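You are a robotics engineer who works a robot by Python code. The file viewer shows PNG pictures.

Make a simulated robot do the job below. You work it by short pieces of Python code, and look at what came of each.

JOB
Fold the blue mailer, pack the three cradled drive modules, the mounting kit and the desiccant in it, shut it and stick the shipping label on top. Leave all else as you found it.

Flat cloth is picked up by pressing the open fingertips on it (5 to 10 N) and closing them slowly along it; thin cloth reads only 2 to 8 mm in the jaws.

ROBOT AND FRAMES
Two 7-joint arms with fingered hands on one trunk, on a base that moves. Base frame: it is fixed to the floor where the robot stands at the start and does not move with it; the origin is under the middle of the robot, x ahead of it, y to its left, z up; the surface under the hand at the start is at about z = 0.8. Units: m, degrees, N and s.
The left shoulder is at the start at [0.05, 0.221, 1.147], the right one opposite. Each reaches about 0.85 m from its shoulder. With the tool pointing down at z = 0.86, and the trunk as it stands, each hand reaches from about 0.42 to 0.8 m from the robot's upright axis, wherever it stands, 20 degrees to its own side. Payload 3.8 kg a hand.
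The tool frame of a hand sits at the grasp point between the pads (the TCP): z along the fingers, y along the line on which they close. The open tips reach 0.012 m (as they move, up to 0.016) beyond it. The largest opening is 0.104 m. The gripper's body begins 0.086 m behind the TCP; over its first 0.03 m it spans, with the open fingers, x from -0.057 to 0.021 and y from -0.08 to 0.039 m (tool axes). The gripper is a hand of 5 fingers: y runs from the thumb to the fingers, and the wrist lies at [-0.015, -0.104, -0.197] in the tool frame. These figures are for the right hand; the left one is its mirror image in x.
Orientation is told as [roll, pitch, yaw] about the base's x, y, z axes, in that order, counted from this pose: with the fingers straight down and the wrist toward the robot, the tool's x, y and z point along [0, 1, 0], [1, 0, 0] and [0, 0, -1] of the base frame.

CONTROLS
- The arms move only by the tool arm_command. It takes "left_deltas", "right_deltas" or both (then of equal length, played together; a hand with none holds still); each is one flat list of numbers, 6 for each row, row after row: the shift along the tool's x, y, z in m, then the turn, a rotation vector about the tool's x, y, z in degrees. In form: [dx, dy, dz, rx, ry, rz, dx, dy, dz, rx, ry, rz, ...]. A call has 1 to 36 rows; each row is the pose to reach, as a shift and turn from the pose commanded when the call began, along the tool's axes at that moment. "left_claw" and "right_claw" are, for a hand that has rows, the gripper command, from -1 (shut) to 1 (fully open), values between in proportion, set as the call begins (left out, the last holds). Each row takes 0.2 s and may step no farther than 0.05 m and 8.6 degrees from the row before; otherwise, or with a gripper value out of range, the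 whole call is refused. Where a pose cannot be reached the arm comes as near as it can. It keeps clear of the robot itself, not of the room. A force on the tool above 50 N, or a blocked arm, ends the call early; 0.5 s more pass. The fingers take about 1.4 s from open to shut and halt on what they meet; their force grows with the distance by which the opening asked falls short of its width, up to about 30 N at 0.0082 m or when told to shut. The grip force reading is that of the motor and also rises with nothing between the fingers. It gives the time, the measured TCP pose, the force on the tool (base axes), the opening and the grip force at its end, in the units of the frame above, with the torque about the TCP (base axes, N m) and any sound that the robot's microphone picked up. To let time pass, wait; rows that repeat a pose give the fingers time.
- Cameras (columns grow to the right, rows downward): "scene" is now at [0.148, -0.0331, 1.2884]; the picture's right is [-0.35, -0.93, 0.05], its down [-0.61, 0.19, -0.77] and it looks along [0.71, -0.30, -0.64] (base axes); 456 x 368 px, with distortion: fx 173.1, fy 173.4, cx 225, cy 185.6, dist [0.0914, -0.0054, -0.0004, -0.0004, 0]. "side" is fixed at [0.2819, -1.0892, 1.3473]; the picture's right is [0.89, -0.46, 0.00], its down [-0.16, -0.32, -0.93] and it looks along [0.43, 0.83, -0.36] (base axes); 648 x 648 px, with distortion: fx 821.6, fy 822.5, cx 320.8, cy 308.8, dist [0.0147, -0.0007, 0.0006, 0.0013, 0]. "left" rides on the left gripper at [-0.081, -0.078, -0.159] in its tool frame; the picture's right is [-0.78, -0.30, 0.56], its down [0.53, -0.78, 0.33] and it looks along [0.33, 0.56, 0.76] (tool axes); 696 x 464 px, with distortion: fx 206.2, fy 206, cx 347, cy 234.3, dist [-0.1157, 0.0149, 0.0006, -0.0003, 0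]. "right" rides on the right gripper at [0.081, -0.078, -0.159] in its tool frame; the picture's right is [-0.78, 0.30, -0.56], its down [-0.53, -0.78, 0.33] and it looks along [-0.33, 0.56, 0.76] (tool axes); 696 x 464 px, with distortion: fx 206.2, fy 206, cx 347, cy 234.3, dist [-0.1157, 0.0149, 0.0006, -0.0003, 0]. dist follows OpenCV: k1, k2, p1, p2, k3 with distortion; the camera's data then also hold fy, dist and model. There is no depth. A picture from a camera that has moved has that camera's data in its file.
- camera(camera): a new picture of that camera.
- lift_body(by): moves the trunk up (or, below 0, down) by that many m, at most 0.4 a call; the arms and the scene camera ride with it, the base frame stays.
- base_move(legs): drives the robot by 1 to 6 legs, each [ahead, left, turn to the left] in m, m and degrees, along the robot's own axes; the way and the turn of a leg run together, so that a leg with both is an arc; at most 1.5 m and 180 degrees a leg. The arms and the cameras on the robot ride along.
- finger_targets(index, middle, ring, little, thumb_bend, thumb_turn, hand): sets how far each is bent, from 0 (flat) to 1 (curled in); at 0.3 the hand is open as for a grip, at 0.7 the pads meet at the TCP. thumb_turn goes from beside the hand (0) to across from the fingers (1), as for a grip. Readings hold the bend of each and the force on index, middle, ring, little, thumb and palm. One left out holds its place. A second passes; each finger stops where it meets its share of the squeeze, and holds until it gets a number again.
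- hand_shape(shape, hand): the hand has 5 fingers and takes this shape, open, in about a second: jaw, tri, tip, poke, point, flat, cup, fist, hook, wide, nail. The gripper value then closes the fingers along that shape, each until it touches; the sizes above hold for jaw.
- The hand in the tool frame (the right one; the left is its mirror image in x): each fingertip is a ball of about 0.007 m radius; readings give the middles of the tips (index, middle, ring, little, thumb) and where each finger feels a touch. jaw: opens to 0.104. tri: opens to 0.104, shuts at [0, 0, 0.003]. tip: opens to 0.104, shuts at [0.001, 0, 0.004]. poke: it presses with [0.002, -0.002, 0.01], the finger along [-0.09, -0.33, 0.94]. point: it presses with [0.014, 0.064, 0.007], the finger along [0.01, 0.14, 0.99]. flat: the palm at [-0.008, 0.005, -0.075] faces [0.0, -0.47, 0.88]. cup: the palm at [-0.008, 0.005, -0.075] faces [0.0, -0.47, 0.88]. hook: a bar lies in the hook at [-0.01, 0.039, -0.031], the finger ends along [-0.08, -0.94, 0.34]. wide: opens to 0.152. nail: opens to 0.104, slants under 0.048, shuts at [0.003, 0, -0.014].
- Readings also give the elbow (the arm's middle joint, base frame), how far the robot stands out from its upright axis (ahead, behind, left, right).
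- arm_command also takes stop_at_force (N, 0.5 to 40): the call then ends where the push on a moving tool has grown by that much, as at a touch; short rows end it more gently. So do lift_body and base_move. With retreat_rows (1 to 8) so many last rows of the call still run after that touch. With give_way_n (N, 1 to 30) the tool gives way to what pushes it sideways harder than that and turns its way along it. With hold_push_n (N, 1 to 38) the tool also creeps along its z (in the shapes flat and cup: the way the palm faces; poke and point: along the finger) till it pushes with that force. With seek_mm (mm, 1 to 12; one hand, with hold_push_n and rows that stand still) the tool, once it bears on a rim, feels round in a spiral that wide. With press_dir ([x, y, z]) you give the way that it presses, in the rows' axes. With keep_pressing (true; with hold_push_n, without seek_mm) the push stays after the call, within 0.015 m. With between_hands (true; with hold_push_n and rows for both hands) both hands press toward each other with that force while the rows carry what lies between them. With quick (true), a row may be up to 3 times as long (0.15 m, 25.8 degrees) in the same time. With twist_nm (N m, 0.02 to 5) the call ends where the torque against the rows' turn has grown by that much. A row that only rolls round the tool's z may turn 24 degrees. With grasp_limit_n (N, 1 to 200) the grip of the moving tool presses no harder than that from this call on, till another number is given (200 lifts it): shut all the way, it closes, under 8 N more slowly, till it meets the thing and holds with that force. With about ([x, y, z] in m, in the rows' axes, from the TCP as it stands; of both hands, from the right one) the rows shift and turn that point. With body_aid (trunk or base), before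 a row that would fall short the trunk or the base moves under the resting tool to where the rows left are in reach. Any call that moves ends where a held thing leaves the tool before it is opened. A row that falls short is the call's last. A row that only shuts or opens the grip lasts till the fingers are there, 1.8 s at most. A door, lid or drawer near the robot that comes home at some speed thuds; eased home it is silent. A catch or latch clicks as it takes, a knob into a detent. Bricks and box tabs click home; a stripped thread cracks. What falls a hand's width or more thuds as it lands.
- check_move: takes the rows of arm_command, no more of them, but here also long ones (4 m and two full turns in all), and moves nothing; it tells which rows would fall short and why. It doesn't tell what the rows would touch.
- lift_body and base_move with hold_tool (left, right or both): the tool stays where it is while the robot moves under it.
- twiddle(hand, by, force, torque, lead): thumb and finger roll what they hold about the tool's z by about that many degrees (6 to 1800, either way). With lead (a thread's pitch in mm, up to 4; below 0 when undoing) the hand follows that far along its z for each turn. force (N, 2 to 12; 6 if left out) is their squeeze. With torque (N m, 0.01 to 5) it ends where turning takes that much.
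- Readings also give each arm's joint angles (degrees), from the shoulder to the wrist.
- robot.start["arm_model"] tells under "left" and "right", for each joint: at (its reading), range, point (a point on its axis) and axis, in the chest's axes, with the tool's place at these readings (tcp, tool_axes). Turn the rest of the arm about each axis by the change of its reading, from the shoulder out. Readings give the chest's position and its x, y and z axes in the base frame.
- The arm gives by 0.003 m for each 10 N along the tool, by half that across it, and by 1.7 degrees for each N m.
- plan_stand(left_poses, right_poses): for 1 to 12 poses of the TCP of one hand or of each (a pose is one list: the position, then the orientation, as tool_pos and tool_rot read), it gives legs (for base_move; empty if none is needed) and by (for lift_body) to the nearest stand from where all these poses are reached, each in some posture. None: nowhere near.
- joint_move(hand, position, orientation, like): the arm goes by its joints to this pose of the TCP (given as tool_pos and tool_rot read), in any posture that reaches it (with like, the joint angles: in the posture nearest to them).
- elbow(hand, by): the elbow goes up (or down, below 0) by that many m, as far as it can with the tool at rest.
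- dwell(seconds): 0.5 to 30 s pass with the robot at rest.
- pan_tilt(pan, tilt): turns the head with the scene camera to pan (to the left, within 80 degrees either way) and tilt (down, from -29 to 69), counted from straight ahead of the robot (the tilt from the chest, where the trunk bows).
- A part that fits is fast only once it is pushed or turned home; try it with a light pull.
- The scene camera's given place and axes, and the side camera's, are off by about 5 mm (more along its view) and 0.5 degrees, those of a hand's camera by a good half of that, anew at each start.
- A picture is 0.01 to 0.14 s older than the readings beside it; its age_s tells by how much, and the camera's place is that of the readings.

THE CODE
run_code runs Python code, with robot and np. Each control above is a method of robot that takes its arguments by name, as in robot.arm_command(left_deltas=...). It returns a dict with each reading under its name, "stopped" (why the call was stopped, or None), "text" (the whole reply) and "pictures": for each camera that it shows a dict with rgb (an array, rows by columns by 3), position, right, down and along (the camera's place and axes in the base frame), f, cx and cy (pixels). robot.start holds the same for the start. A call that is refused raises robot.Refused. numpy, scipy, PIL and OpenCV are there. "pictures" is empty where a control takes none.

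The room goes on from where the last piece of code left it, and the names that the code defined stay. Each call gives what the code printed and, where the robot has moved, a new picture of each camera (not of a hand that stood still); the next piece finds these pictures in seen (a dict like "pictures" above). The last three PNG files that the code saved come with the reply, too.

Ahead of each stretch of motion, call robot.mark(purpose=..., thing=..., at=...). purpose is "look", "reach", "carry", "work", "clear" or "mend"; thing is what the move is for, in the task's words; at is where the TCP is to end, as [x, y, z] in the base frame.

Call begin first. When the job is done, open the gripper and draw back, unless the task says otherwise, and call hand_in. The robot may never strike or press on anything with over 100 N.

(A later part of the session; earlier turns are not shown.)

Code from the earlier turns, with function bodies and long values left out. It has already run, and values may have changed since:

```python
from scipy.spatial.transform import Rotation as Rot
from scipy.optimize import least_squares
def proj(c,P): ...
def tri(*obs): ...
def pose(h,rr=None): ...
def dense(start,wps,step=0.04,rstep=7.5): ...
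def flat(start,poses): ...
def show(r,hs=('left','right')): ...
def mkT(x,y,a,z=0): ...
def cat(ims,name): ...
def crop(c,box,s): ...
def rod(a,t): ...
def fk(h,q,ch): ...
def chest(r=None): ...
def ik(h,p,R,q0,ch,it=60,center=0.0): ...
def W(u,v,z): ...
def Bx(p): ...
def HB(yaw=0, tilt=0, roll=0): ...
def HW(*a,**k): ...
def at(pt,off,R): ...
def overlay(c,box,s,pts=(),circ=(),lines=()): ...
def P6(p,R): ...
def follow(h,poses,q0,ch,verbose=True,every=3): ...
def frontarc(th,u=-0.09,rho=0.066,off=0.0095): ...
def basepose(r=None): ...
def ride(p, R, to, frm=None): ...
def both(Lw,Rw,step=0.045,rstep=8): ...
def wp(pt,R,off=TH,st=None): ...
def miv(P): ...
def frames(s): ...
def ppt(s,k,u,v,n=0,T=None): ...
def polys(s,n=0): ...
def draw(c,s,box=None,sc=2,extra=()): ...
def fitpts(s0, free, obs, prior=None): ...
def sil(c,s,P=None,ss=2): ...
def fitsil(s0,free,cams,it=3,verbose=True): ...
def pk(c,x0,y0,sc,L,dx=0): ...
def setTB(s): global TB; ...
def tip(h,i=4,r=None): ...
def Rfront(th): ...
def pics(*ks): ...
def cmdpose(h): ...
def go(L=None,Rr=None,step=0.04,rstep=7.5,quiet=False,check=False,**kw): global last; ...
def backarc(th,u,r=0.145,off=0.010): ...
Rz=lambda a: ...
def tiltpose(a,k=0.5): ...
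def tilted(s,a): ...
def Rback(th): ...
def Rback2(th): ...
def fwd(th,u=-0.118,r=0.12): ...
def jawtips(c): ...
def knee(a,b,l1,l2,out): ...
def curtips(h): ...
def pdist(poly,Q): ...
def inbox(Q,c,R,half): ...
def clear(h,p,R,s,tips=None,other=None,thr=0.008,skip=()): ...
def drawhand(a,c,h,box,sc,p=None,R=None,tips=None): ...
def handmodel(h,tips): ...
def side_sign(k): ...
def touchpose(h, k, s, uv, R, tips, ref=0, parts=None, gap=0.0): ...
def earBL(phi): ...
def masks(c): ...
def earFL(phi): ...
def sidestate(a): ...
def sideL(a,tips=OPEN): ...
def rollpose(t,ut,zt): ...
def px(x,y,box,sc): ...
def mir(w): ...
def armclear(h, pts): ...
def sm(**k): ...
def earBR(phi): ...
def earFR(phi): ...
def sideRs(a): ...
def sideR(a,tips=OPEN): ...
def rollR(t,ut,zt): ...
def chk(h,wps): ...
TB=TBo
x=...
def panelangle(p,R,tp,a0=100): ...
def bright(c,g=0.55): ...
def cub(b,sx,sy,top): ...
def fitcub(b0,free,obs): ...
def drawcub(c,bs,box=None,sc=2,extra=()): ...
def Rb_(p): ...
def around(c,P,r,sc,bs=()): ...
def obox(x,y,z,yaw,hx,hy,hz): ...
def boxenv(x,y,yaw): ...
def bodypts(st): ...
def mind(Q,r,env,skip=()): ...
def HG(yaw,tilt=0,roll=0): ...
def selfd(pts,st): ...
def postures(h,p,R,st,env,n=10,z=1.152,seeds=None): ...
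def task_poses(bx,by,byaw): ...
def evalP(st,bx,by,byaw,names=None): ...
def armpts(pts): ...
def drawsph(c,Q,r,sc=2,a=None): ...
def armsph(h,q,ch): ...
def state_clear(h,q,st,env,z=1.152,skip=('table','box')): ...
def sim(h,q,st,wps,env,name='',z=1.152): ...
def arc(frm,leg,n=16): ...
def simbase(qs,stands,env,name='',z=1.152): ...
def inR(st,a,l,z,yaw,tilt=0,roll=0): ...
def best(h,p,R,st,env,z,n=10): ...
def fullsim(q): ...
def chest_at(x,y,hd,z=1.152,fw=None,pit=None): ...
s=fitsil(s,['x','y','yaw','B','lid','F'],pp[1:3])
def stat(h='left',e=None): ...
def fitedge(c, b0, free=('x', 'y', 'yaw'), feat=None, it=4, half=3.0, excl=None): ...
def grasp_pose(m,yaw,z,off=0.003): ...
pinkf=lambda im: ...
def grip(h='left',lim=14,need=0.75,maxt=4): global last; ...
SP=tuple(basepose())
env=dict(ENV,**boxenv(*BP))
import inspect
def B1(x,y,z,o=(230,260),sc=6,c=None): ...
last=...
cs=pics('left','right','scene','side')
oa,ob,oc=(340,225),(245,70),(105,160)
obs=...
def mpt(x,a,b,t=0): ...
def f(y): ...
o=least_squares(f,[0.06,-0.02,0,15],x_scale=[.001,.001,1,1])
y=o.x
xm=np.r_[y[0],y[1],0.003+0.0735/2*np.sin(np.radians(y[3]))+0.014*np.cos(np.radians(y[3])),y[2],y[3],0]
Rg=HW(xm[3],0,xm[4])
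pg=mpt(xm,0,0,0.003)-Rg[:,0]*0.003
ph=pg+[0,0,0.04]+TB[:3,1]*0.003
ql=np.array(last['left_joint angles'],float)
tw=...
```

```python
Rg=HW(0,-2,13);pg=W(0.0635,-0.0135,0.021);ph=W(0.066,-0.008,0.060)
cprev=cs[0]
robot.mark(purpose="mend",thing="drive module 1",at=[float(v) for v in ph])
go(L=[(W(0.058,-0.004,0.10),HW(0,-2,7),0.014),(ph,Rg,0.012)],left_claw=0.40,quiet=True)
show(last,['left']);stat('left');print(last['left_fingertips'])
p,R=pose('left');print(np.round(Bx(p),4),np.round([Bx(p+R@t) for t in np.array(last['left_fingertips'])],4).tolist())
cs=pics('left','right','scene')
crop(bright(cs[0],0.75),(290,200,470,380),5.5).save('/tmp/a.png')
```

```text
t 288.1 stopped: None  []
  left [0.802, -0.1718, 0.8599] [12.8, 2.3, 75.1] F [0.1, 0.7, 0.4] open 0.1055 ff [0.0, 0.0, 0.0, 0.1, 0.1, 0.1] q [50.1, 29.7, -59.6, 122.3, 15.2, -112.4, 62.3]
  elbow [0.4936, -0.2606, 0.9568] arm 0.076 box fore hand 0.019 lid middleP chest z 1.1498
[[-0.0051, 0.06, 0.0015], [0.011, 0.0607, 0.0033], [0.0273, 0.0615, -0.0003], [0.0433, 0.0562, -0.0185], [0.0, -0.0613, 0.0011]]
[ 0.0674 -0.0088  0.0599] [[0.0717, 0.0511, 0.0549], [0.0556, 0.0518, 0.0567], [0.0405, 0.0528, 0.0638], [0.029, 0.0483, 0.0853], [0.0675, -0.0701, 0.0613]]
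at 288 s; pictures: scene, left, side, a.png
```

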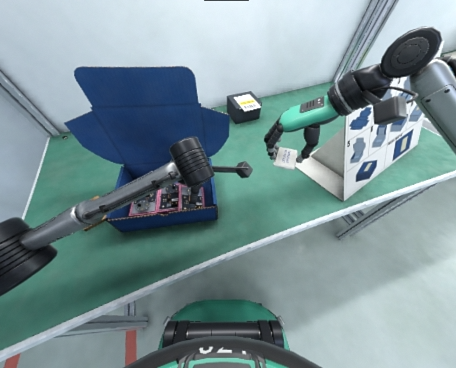

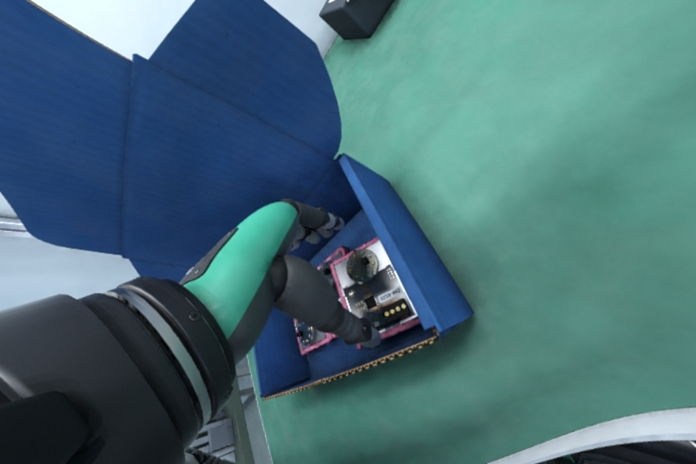

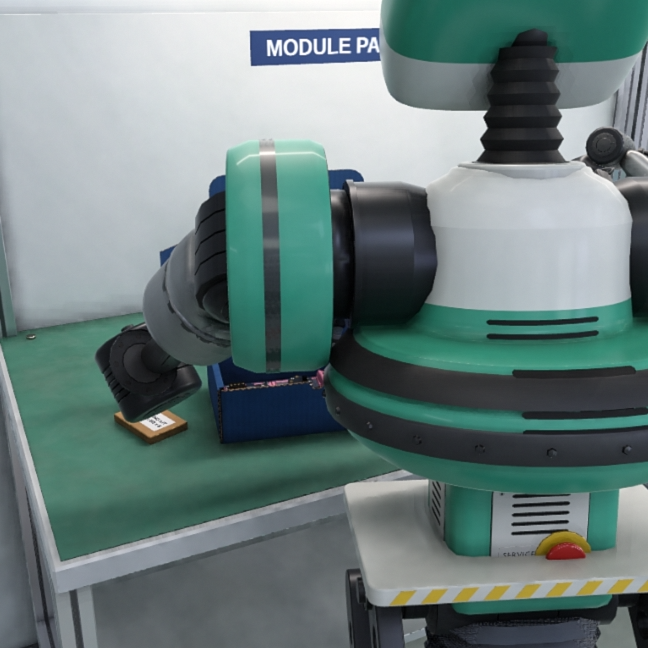

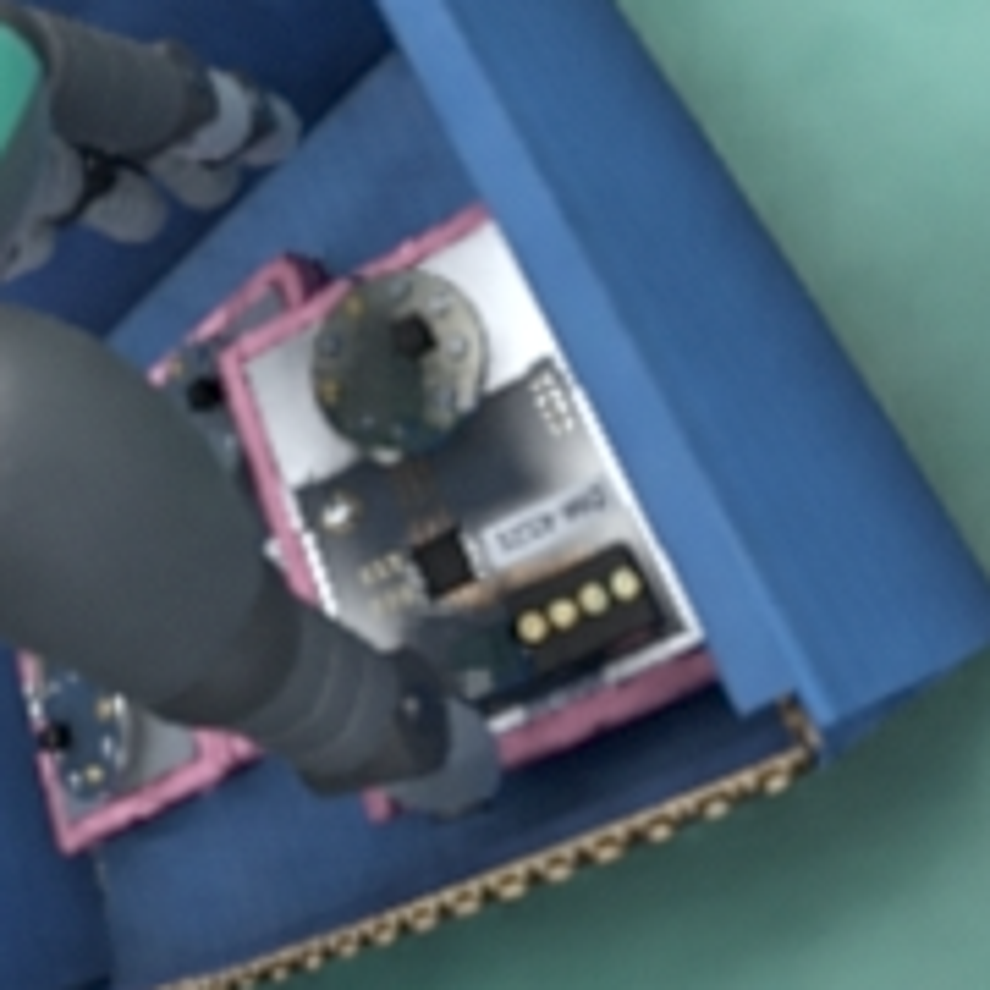

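```python
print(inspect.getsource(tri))
oa2=(290,200)
def T2(a,b): 
    r=tri([(cprev,px(*a,oa,7)),(cs[0],px(*b,oa2,5.5))]);return r
for n,a,b in [('BL',(230,288),(221,352)),('FL',(437,758),(370,812)),('screwFL',(487,637),(478,683)),('screwBL',(390,440),(340,508)),('shaft',(487,258),(413,335)),('pin4',(730,503),(625,582)),('pin1',(637,548),(532,628)),('innerFR',(793,556),(700,634)),('m2BR',(266,183),(290,256)),('m2shaft',(170,328),(205,392))]:
    r=T2(a,b);print(n,np.round(Bx(r[0] if isinstance(r,tuple) else r),4),r[1] if isinstance(r,tuple) else '')
print('front top',B1(800,770,0.083,oa2,5.5,cs[0]),B1(500,888,0.083,oa2,5.5,cs[0]),'inner edge',B1(500,870,0.083,oa2,5.5,cs[0]))
print('front bottom edge of m1',B1(510,768,0.012,oa2,5.5,cs[0]),B1(715,685,0.004,oa2,5.5,cs[0]))
```

```text
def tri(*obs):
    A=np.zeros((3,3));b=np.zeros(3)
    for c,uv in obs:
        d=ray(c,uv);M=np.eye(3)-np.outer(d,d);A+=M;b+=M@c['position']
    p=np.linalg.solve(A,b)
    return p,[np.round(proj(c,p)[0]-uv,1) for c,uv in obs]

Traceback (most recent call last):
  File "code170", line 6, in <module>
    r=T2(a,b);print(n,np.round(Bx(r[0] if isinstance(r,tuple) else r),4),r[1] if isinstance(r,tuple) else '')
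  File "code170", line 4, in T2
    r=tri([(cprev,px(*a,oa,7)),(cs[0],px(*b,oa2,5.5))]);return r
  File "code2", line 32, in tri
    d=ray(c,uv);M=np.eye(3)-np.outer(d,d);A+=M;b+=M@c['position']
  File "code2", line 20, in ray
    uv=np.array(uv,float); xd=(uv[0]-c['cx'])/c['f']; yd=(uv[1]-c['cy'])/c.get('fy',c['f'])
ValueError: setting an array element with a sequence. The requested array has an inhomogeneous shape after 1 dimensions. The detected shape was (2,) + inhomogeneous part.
at 288 s; pictures: none, as the robot has not moved
```

```python
def T2(a,b): return tri((cprev,px(*a,oa,7)),(cs[0],px(*b,oa2,5.5)))
for n,a,b in [('BL',(230,288),(221,352)),('FL',(437,758),(370,812)),('screwFL',(487,637),(478,683)),('screwBL',(390,440),(340,508)),('shaft',(487,258),(413,335)),('pin4',(730,503),(625,582)),('pin1',(637,548),(532,628)),('innerFR',(793,556),(700,634)),('m2BR',(266,183),(290,256)),('m2shaft',(170,328),(205,392))]:
    r=T2(a,b);print(n,np.round(Bx(r[0]),4),r[1])
print('front top',B1(800,770,0.083,oa2,5.5,cs[0]),B1(500,888,0.083,oa2,5.5,cs[0]),'inner edge',B1(500,870,0.083,oa2,5.5,cs[0]))
print('front bottom edge of m1',B1(510,768,0.012,oa2,5.5,cs[0]),B1(715,685,0.004,oa2,5.5,cs[0]))
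```

```text
BL [0.0292 0.024  0.0414] [array([-0.1, -0.4]), array([0.1, 0.4])]
FL [ 0.0282 -0.0691  0.041 ] [array([0.1, 0.2]), array([-0.1, -0.3])]
screwFL [ 0.0354 -0.0517  0.0081] [array([0.5, 1. ]), array([-0.6, -1.2])]
screwBL [ 0.0441 -0.018   0.0393] [array([0.1, 0.3]), array([-0.2, -0.4])]
shaft [0.0754 0.0012 0.0402] [array([0.2, 0.5]), array([-0.2, -0.6])]
pin4 [ 0.0894 -0.0533  0.0331] [array([0.1, 0.3]), array([-0.2, -0.3])]
pin1 [ 0.0735 -0.0536  0.0389] [array([0.2, 0.3]), array([-0.2, -0.4])]
innerFR [ 0.0929 -0.0642  0.0247] [array([0.3, 0.4]), array([-0.3, -0.5])]
m2BR [0.0384 0.0486 0.0194] [array([0.2, 0.9]), array([-0.4, -1. ])]
m2shaft [0.0093 0.0277 0.0299] [array([0.1, 0.5]), array([-0.2, -0.5])]
front top [ 0.1263 -0.086   0.083 ] [ 0.0852 -0.0862  0.083 ] inner edge [ 0.0861 -0.0844  0.083 ]
front bottom edge of m1 [ 0.0383 -0.0702  0.012 ] [ 0.0807 -0.0714  0.004 ]
at 288 s; pictures: none, as the robot has not moved
```

```python
Rg=HW(0,-0.5,17)
robot.mark(purpose="mend",thing="drive module 1",at=[float(v) for v in W(0.064,-0.0135,0.033)])
go(L=[(W(0.0645,-0.0130,0.044),Rg,0.008),(W(0.064,-0.0135,0.026),Rg,0.004)],stop_at_force=2)
p,R=pose('left');print(np.round(Bx(p),4),np.round([Bx(p+R@t) for t in np.array(last['left_fingertips'])],4).tolist(),last['left_touch'])
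cs=pics('left','right')
crop(bright(cs[0],0.75),(290,200,470,380),5.5).save('/tmp/a.png')
crop(bright(cs[1],0.7),(245,70,365,200),7.5).save('/tmp/b.png')
```

```text
t 290.2 stopped: stopped in row 8 (left hand): the force on the tool changed by as much as was asked; the commanded pose now lies on the row's line, as far along as the tool got  []
  left [0.7989, -0.1758, 0.8328] [17.0, 0.5, 74.8] F [-0.2, -0.5, 1.9] open 0.1069 ff [0.0, 0.0, 0.1, 0.0, 2.1, 0.0] q [50.0, 29.9, -65.4, 120.7, 10.6, -111.7, 63.4]
[ 0.0655 -0.0134  0.0328] [[0.0699, 0.0465, 0.0294], [0.054, 0.0473, 0.0323], [0.0394, 0.0481, 0.0405], [0.0295, 0.043, 0.0627], [0.0651, -0.0747, 0.0323]] [None, None, None, None, [-0.0008, -0.0591, 0.0071]]
at 290 s; pictures: scene, left, side, a.png, b.png
```

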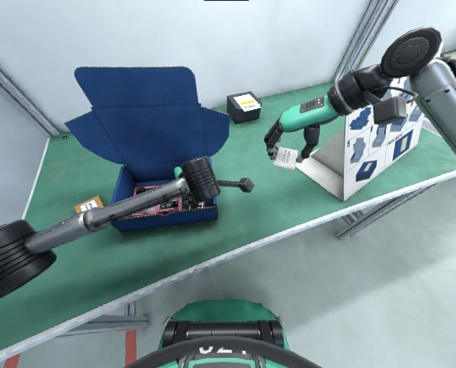

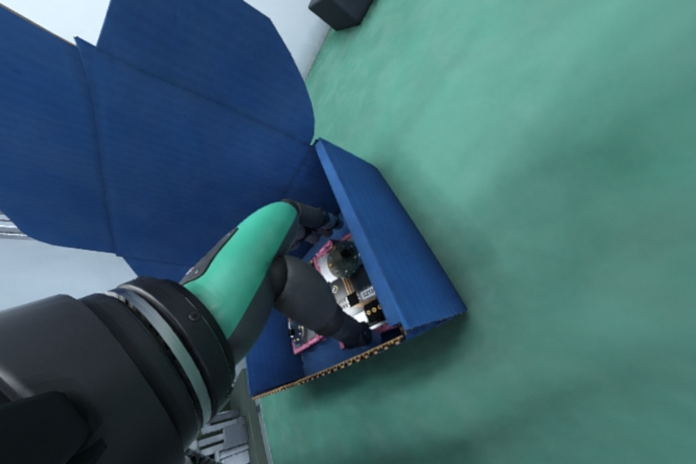

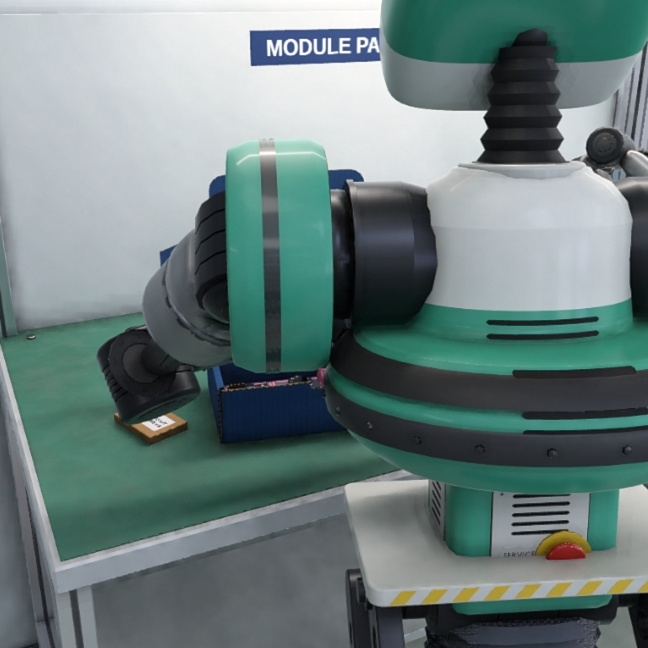

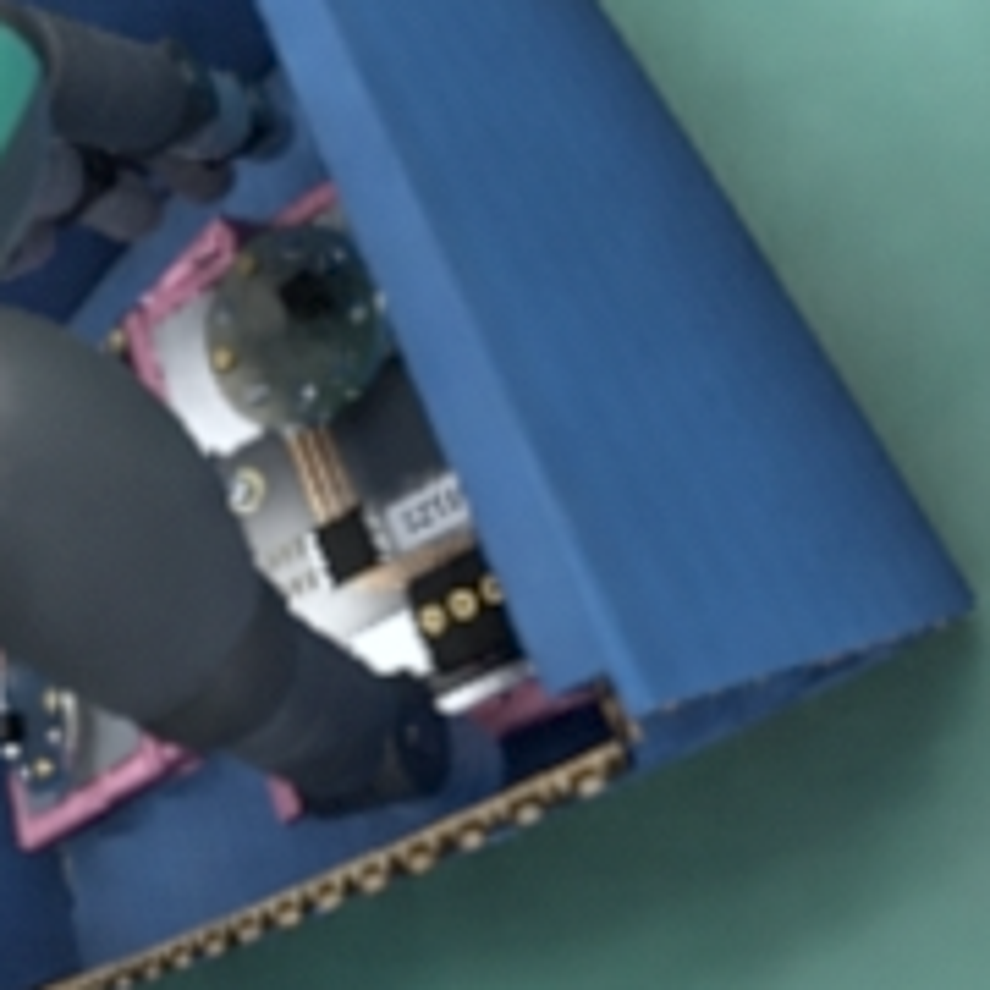

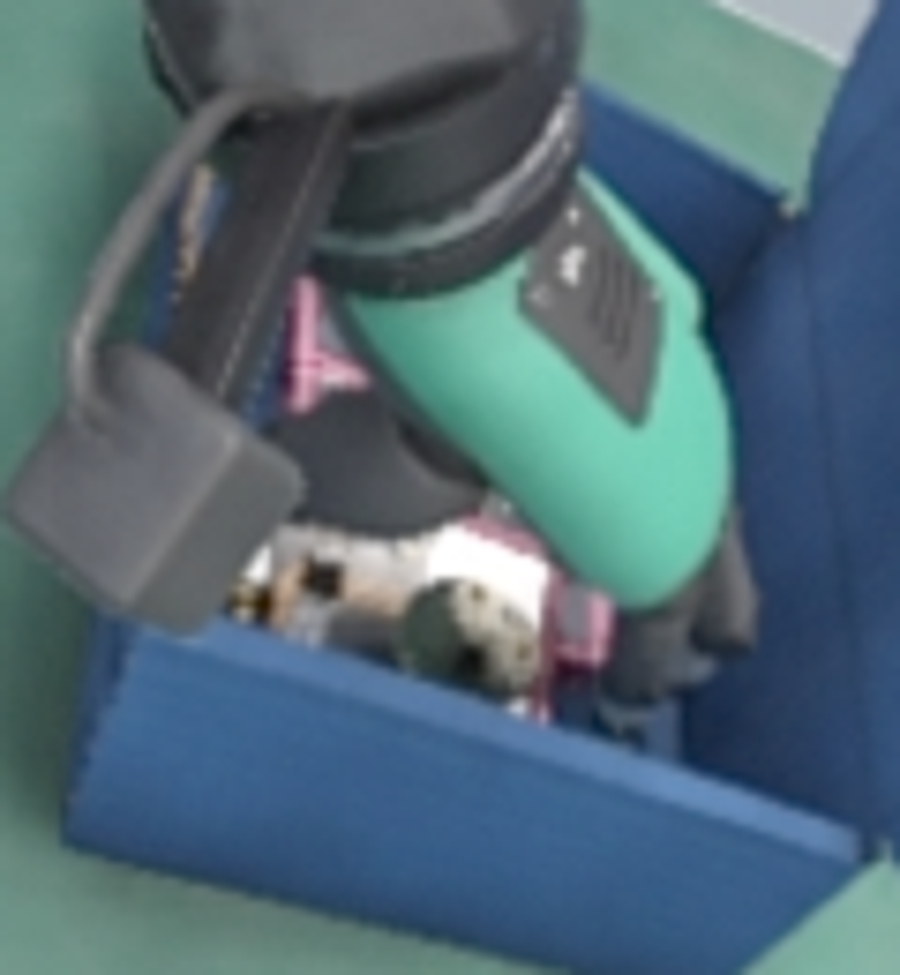

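```python
robot.mark(purpose="mend",thing="drive module 1",at=[float(v) for v in W(0.0655,-0.001,0.0315)])
go(L=[(W(0.0655,-0.0155,0.0328),Rg),(W(0.0655,-0.0152,0.0318),Rg),(W(0.0655,-0.001,0.0315),Rg,0.004)])
p,R=pose('left');print(np.round(Bx(p),4),np.round([Bx(p+R@t) for t in np.array(last['left_fingertips'])],4).tolist(),last['left_touch'])
cs=pics('left','right')
crop(bright(cs[0],0.75),(290,200,470,380),5.5).save('/tmp/a.png')
crop(bright(cs[1],0.7),(245,70,365,200),7.5).save('/tmp/b.png')
```

```text
t 291.8 stopped: None  []
  left [0.8008, -0.1628, 0.8339] [17.0, 0.5, 74.8] F [0.4, -1.9, 1.6] open 0.1052 ff [0.0, 0.1, 0.1, 0.0, 1.8, 0.1] q [50.7, 29.5, -64.6, 118.4, 11.1, -110.2, 62.2]
[ 0.0639 -0.0004  0.0339] [[0.0683, 0.0596, 0.0305], [0.0524, 0.0603, 0.0334], [0.0379, 0.0612, 0.0416], [0.0281, 0.0565, 0.0641], [0.0648, -0.0618, 0.0333]] [None, None, None, None, [-0.0022, -0.0581, 0.0068]]
at 292 s; pictures: scene, left, side, a.png, b.png
```

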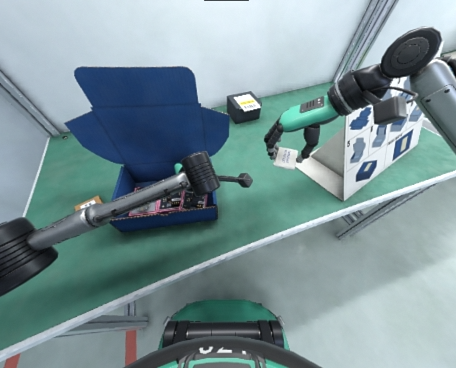

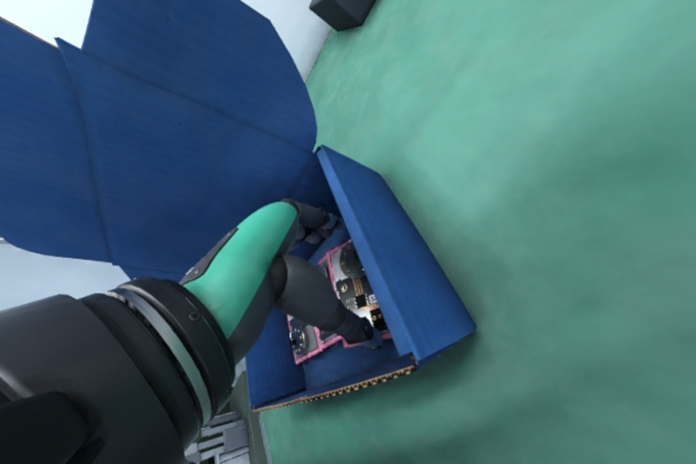

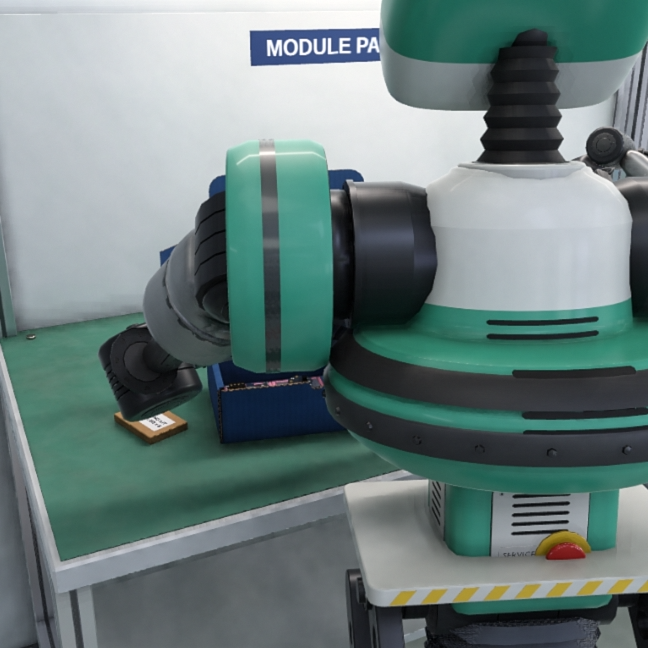

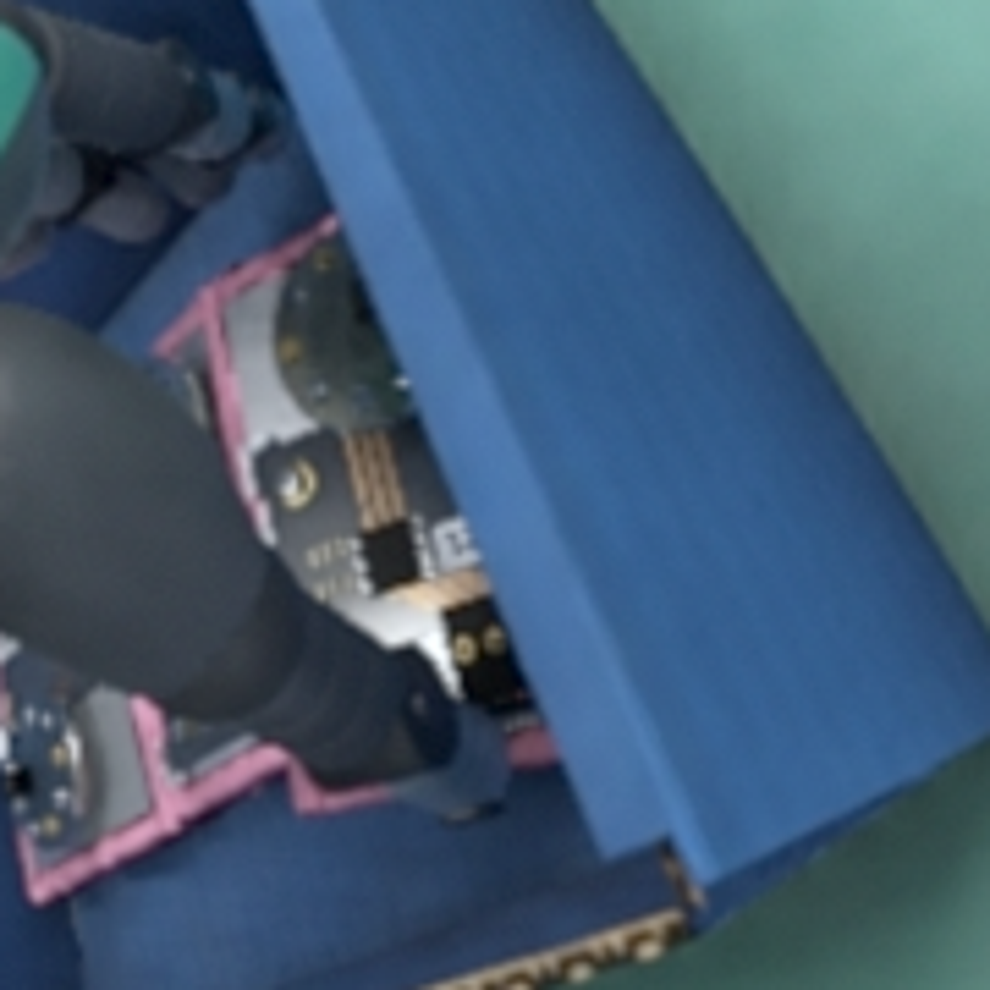

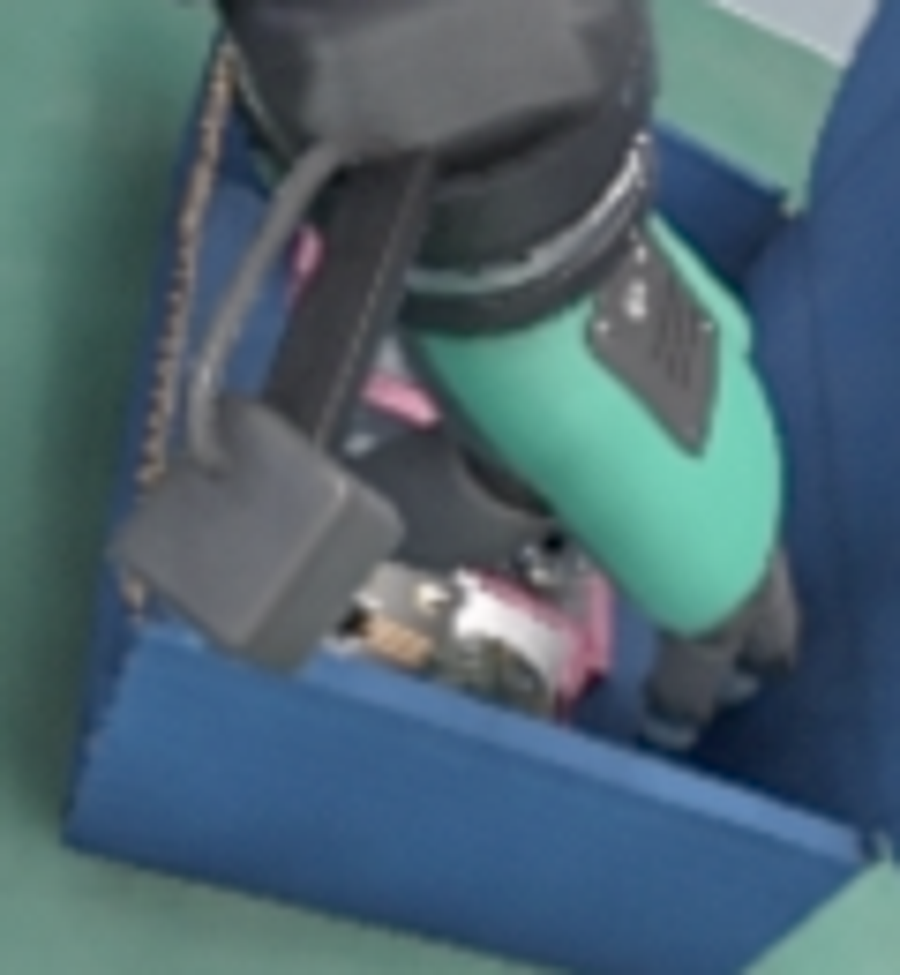

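```python
# module-frame coordinates of features, from the earlier tilted pose
x0=np.array([0.0632,-0.0215,0.0285,0,18.5,0])
def Rof(x): return Rot.from_euler('z',x[3],degrees=True).as_matrix()@Rot.from_euler('y',x[4],degrees=True).as_matrix()@Rot.from_euler('x',x[5],degrees=True).as_matrix()
def loc(P): return Rof(x0).T@(np.array(P)-x0[:3])
FE={'BL':np.array([-0.0367,0.0475,0]),'FL':np.array([-0.0367,-0.0485,0]),'screwBL':loc([0.0441,-0.018,0.0393]),'pin1':loc([0.0735,-0.0536,0.0389]),'shaft':loc([0.0754,0.0012,0.0402])}
print({k:np.round(v,4) for k,v in FE.items()})
ob2={'BL':(208,290),'FL':(299,805),'screwBL':(293,480),'pin1':(466,648)}
def f(y):
    x=np.r_[y[0],y[1],0.004+0.0735/2*np.sin(np.radians(y[3]))+0.014*np.cos(np.radians(y[3])),y[2],y[3],0]
    r=[proj(cs[0],W(*(x[:3]+Rof(x)@FE[k])))[0]-np.array(px(*v,oa2,5.5)) for k,v in ob2.items()]
    # point on the back top edge
    a,b=proj(cs[0],[W(*(x[:3]+Rof(x)@np.array([t,0.0475,0]))) for t in (-0.03,0.0)]);d=(b-a)/np.linalg.norm(b-a);e=np.array(px(335,213,oa2,5.5))-a
    return np.r_[np.concatenate(r),d[0]*e[1]-d[1]*e[0]]
for t0 in (10,18):
    o=least_squares(f,[0.07,-0.01,0,t0],x_scale=[.001,.001,1,1]);y=o.x;print(np.round(y,4),np.round(o.fun,1))
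print('touch',np.round(Bx(p+R@np.array(last['left_touch'][4])),4))
x=np.r_[y[0],y[1],0.004+0.0735/2*np.sin(np.radians(y[3]))+0.014*np.cos(np.radians(y[3])),y[2],y[3],0];xm=x
for k in [(-1,-1),(-1,1),(1,1),(1,-1)]: print(k,np.round(Bx(mpt(xm,*k)),4),np.round(Bx(mpt(xm,*k,0.014)),4))
print('m2 FL',B1(172,815,0.017,oa2,5.5,cs[0]),'m3 FL',B1(32,893,0.017,oa2,5.5,cs[0]),'wall top inner',B1(605,858,0.083,oa2,5.5,cs[0]),B1(248,3,0.083,oa2,5.5,cs[0]))
```

```text
{'BL': array([-0.0367,  0.0475,  0.    ]), 'FL': array([-0.0367, -0.0485,  0.    ]), 'screwBL': array([-0.0215,  0.0035,  0.0042]), 'pin1': array([ 0.0065, -0.0321,  0.0131]), 'shaft': array([0.0079, 0.0227, 0.015 ])}
Traceback (most recent call last):
  File "code174", line 15, in <module>
    o=least_squares(f,[0.07,-0.01,0,t0],x_scale=[.001,.001,1,1]);y=o.x;print(np.round(y,4),np.round(o.fun,1))
  File "code174", line 10, in f
    r=[proj(cs[0],W(*(x[:3]+Rof(x)@FE[k])))[0]-np.array(px(*v,oa2,5.5)) for k,v in ob2.items()]
       ~~~~^^^^^^^^^^^^^^^^^^^^^^^^^^^^^^^^
  File "code2", line 11, in proj
    P=np.atleast_2d(np.array(P,float)); q=(P-c['position'])@Rof(c).T
                                                            ~~~^^^
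  File "code174", line 3, in Rof
    def Rof(x): return Rot.from_euler('z',x[3],degrees=True).as_matrix()@Rot.from_euler('y',x[4],degrees=True).as_matrix()@Rot.from_euler('x',x[5],degrees=True).as_matrix()
                                          ~^^^
KeyError: 3
at 292 s; pictures: none, as the robot has not moved
```

```python
import linecache
Rxyz=Rof
def Rof(c):
    R=np.array([c['right'],c['down'],c['along']],float)
    u,s_,vt=np.linalg.svd(R); return u@vt
# list the names defined by earlier pieces that I may have shadowed
import re
names={}
for i in range(1,176):
    for l in linecache.getlines('code%d'%i):
        m_=re.match(r'def (\w+)',l)
        if m_: names.setdefault(m_.group(1),[]).append(i)
print({k:v for k,v in names.items() if len(v)>1 and v[-1]>150})
print([k for k in names if not callable(globals().get(k))])
def f(y):
    x=np.r_[y[0],y[1],0.004+0.0735/2*np.sin(np.radians(y[3]))+0.014*np.cos(np.radians(y[3])),y[2],y[3],0]
    r=[proj(cs[0],W(*(x[:3]+Rxyz(x)@FE[k])))[0]-np.array(px(*v,oa2,5.5)) for k,v in ob2.items()]
    a,b=proj(cs[0],[W(*(x[:3]+Rxyz(x)@np.array([t,0.0475,0]))) for t in (-0.03,0.0)]);d=(b-a)/np.linalg.norm(b-a);e=np.array(px(335,213,oa2,5.5))-a
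    return np.r_[np.concatenate(r),d[0]*e[1]-d[1]*e[0]]
for t0 in (10,18):
    o=least_squares(f,[0.07,-0.01,0,t0],x_scale=[.001,.001,1,1]);y=o.x;print(np.round(y,4),np.round(o.fun,1))
p,R=pose('left')
print('touch',np.round(Bx(p+R@np.array(last['left_touch'][4])),4))
xm=np.r_[y[0],y[1],0.004+0.0735/2*np.sin(np.radians(y[3]))+0.014*np.cos(np.radians(y[3])),y[2],y[3],0]
for k in [(-1,-1),(-1,1),(1,1),(1,-1)]: print(k,np.round(Bx(mpt(xm,*k)),4),np.round(Bx(mpt(xm,*k,0.014)),4))
print('m2 FL',B1(172,815,0.017,oa2,5.5,cs[0]),'m3 FL',B1(32,893,0.017,oa2,5.5,cs[0]),'wall top inner',B1(605,858,0.083,oa2,5.5,cs[0]),B1(248,3,0.083,oa2,5.5,cs[0]))
```

```text
{'Rof': [2, 174], 'B1': [152, 154], 'f': [167, 168, 174], 'T2': [170, 171]}
[]
[ 0.0713 -0.0144 -8.6094 13.0698] [-0.8 -0.9  1.1  1.   0.4 -0.8 -1.1  0.4 -0. ]
[ 0.0713 -0.0144 -8.6094 13.0698] [-0.8 -0.9  1.1  1.   0.4 -0.8 -1.1  0.4 -0. ]
touch [ 0.064  -0.0585  0.0273]
(-1, -1) [ 0.0286 -0.0572  0.0343] [ 0.0255 -0.0567  0.0206]
(-1, 1) [0.0432 0.0392 0.0343] [0.0401 0.0397 0.0206]
(1, 1) [0.114  0.0285 0.0176] [0.1109 0.029  0.004 ]
(1, -1) [ 0.0994 -0.0679  0.0176] [ 0.0963 -0.0675  0.004 ]
m2 FL [-0.0365 -0.0433  0.017 ] m3 FL [-0.1074 -0.0442  0.017 ] wall top inner [ 0.1235 -0.0781  0.083 ] [0.1214 0.0208 0.083 ]
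at 292 s; pictures: none, as the robot has not moved
```

```python
Rg=HW(-8.3,0,14);cen=W(0.0713,-0.0144,0.0235);pg=cen+Rg[:,1]*0.003-Rg[:,0]*0.003;pg[2]=0.8238
print(np.round(Bx(pg),4),clear('left',pg,Rg,s,thr=0.012))
robot.mark(purpose="mend",thing="drive module 1",at=[float(v) for v in pg])
p,R=pose('left')
go(L=[(p+[0,0,0.003]-TB[:3,1]*0.002,R),(pg+[0,0,0.013],Rg,0.008)],quiet=True)
go(L=[(pg,Rg,0.004)],stop_at_force=2.5)
p,R=pose('left');print(np.round(Bx(p),4),np.round([Bx(p+R@t) for t in np.array(last['left_fingertips'])],4).tolist(),last['left_touch'])
cs=pics('left','right')
crop(bright(cs[0],0.65),(290,200,470,380),5.5).save('/tmp/a.png')
crop(bright(cs[1],0.7),(245,70,365,200),7.5).save('/tmp/b.png')
```

```text
[ 0.0746 -0.0119  0.0238] [('base', 'index', 11), ('F', 'thumbB', 2), ('sR', 'palm', 12), ('pR', 'palm', 5), ('iR', 'palm', 5)]
t 294.1 stopped: None  []
  left [0.8095, -0.1756, 0.8232] [14.4, -0.2, 66.7] F [0.0, -1.4, 0.4] open 0.1058 ff [0.0, 0.0, 0.0, 0.0, 0.6, 0.0] q [48.3, 32.5, -65.6, 122.2, 10.7, -102.9, 59.8]
[ 0.0756 -0.0105  0.0232] [[0.0886, 0.0483, 0.0207], [0.0728, 0.0513, 0.023], [0.0582, 0.0541, 0.0305], [0.0468, 0.0507, 0.0524], [0.0671, -0.0718, 0.0221]] [None, None, None, None, [0.0006, -0.0546, -0.0015]]
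at 294 s; pictures: scene, left, side, a.png, b.png
```

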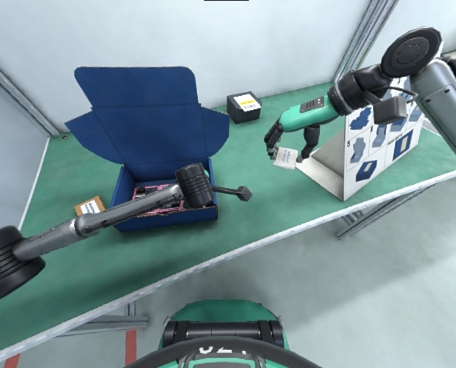

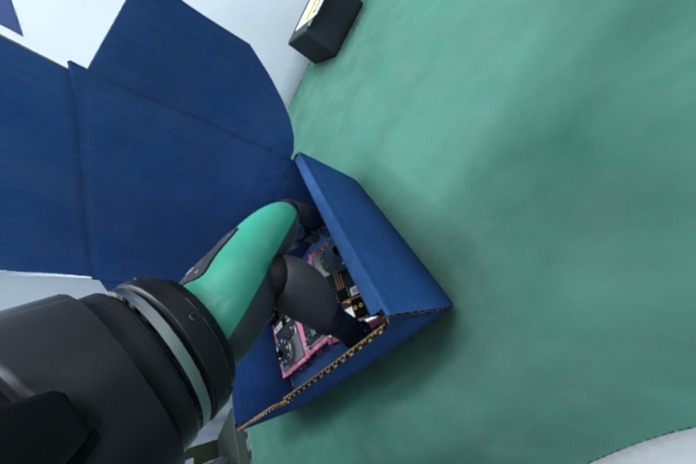

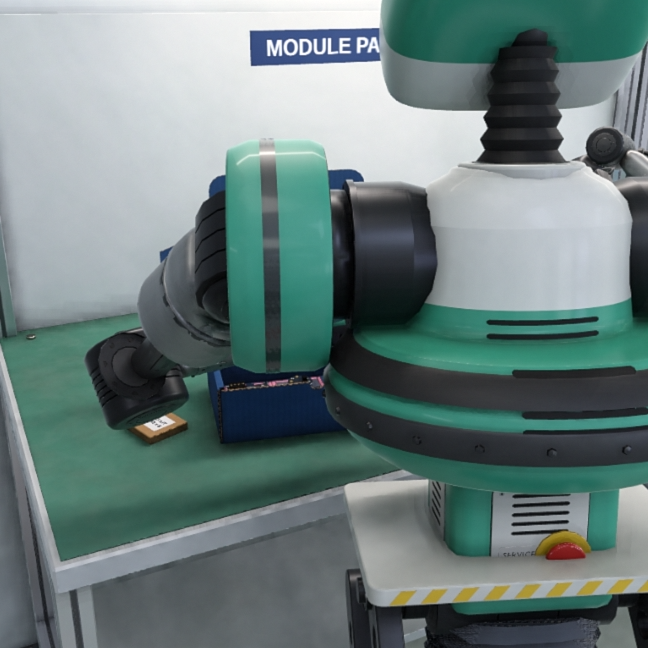

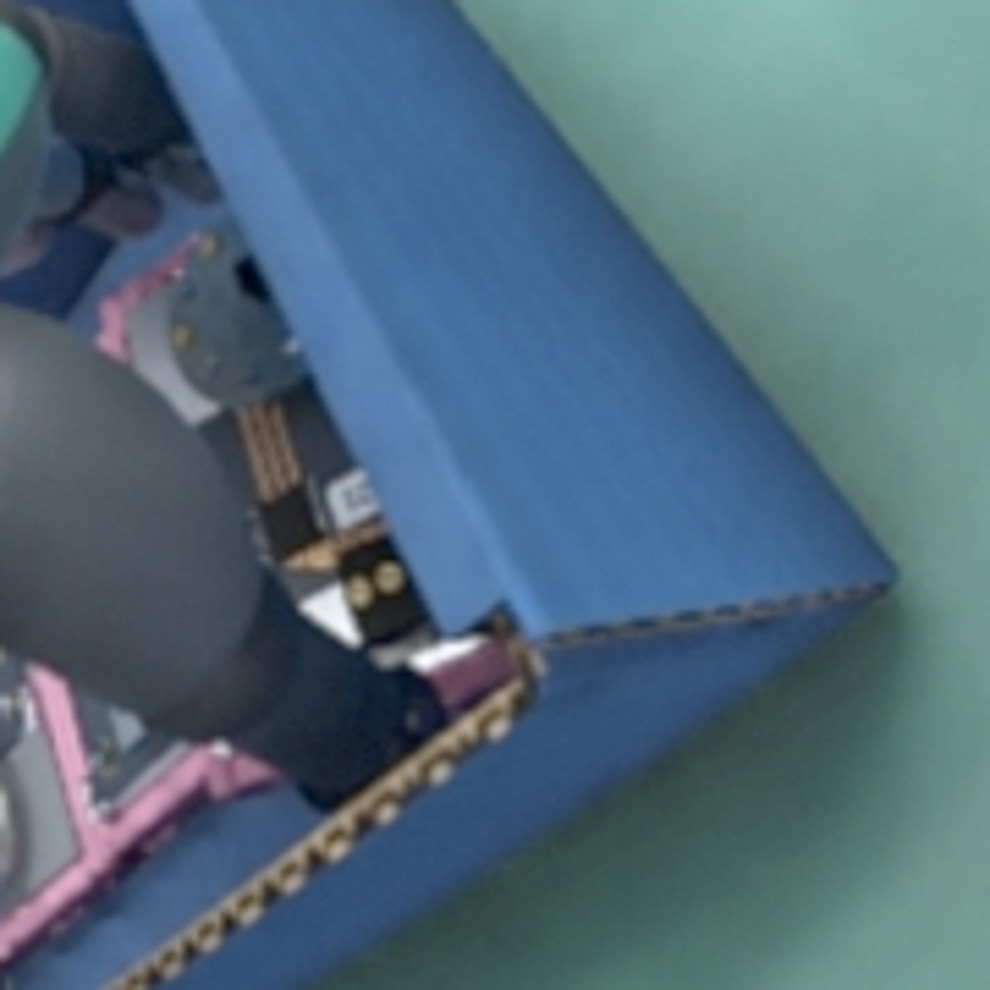

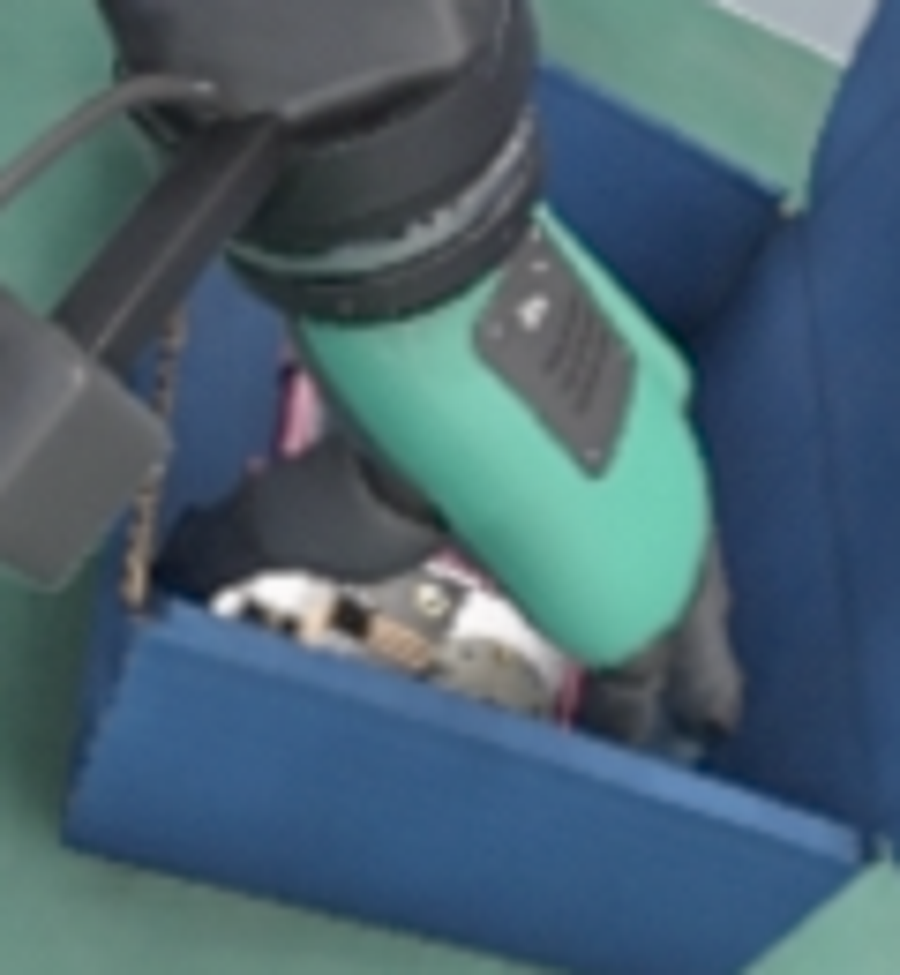

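```python
robot.mark(purpose="mend",thing="drive module 1",at=[float(v) for v in pg])
grip('left',14)
p,R=pose('left');print(np.round(Bx(p),4),np.round([Bx(p+R@t) for t in np.array(last['left_fingertips'])],4).tolist())
print([None if t is None else np.round(Bx(p+R@np.array(t)),4).tolist() for t in last['left_touch']])
cs=pics('left','right')
crop(bright(cs[0],0.65),(290,200,470,380),5.5).save('/tmp/a.png')
```

```text
t 295.4 stopped: None  []
  left [0.8095, -0.1758, 0.8233] [14.4, -0.1, 66.4] F [0.2, -1.4, 0.5] open 0.0964 ff [3.5, 1.8, 1.4, 0.1, 7.8, 0.0] q [48.3, 32.7, -65.6, 122.3, 10.9, -102.6, 59.4]
13.6 [[-0.0063, 0.0454, 0.001], [0.0111, 0.0457, 0.0047], [0.0276, 0.045, -0.0004], None, [-0.0012, -0.0527, -0.0019]]
[ 0.0757 -0.0107  0.0233] [[0.0881, 0.0377, 0.0175], [0.0717, 0.04, 0.0225], [0.0561, 0.0424, 0.0303], [0.0445, 0.0373, 0.0468], [0.0662, -0.0701, 0.0229]]
[[0.0881, 0.0334, 0.0208], [0.0706, 0.0363, 0.0216], [0.0559, 0.0377, 0.0306], None, [0.0696, -0.063, 0.0247]]
at 295 s; pictures: scene, left, side, a.png
```

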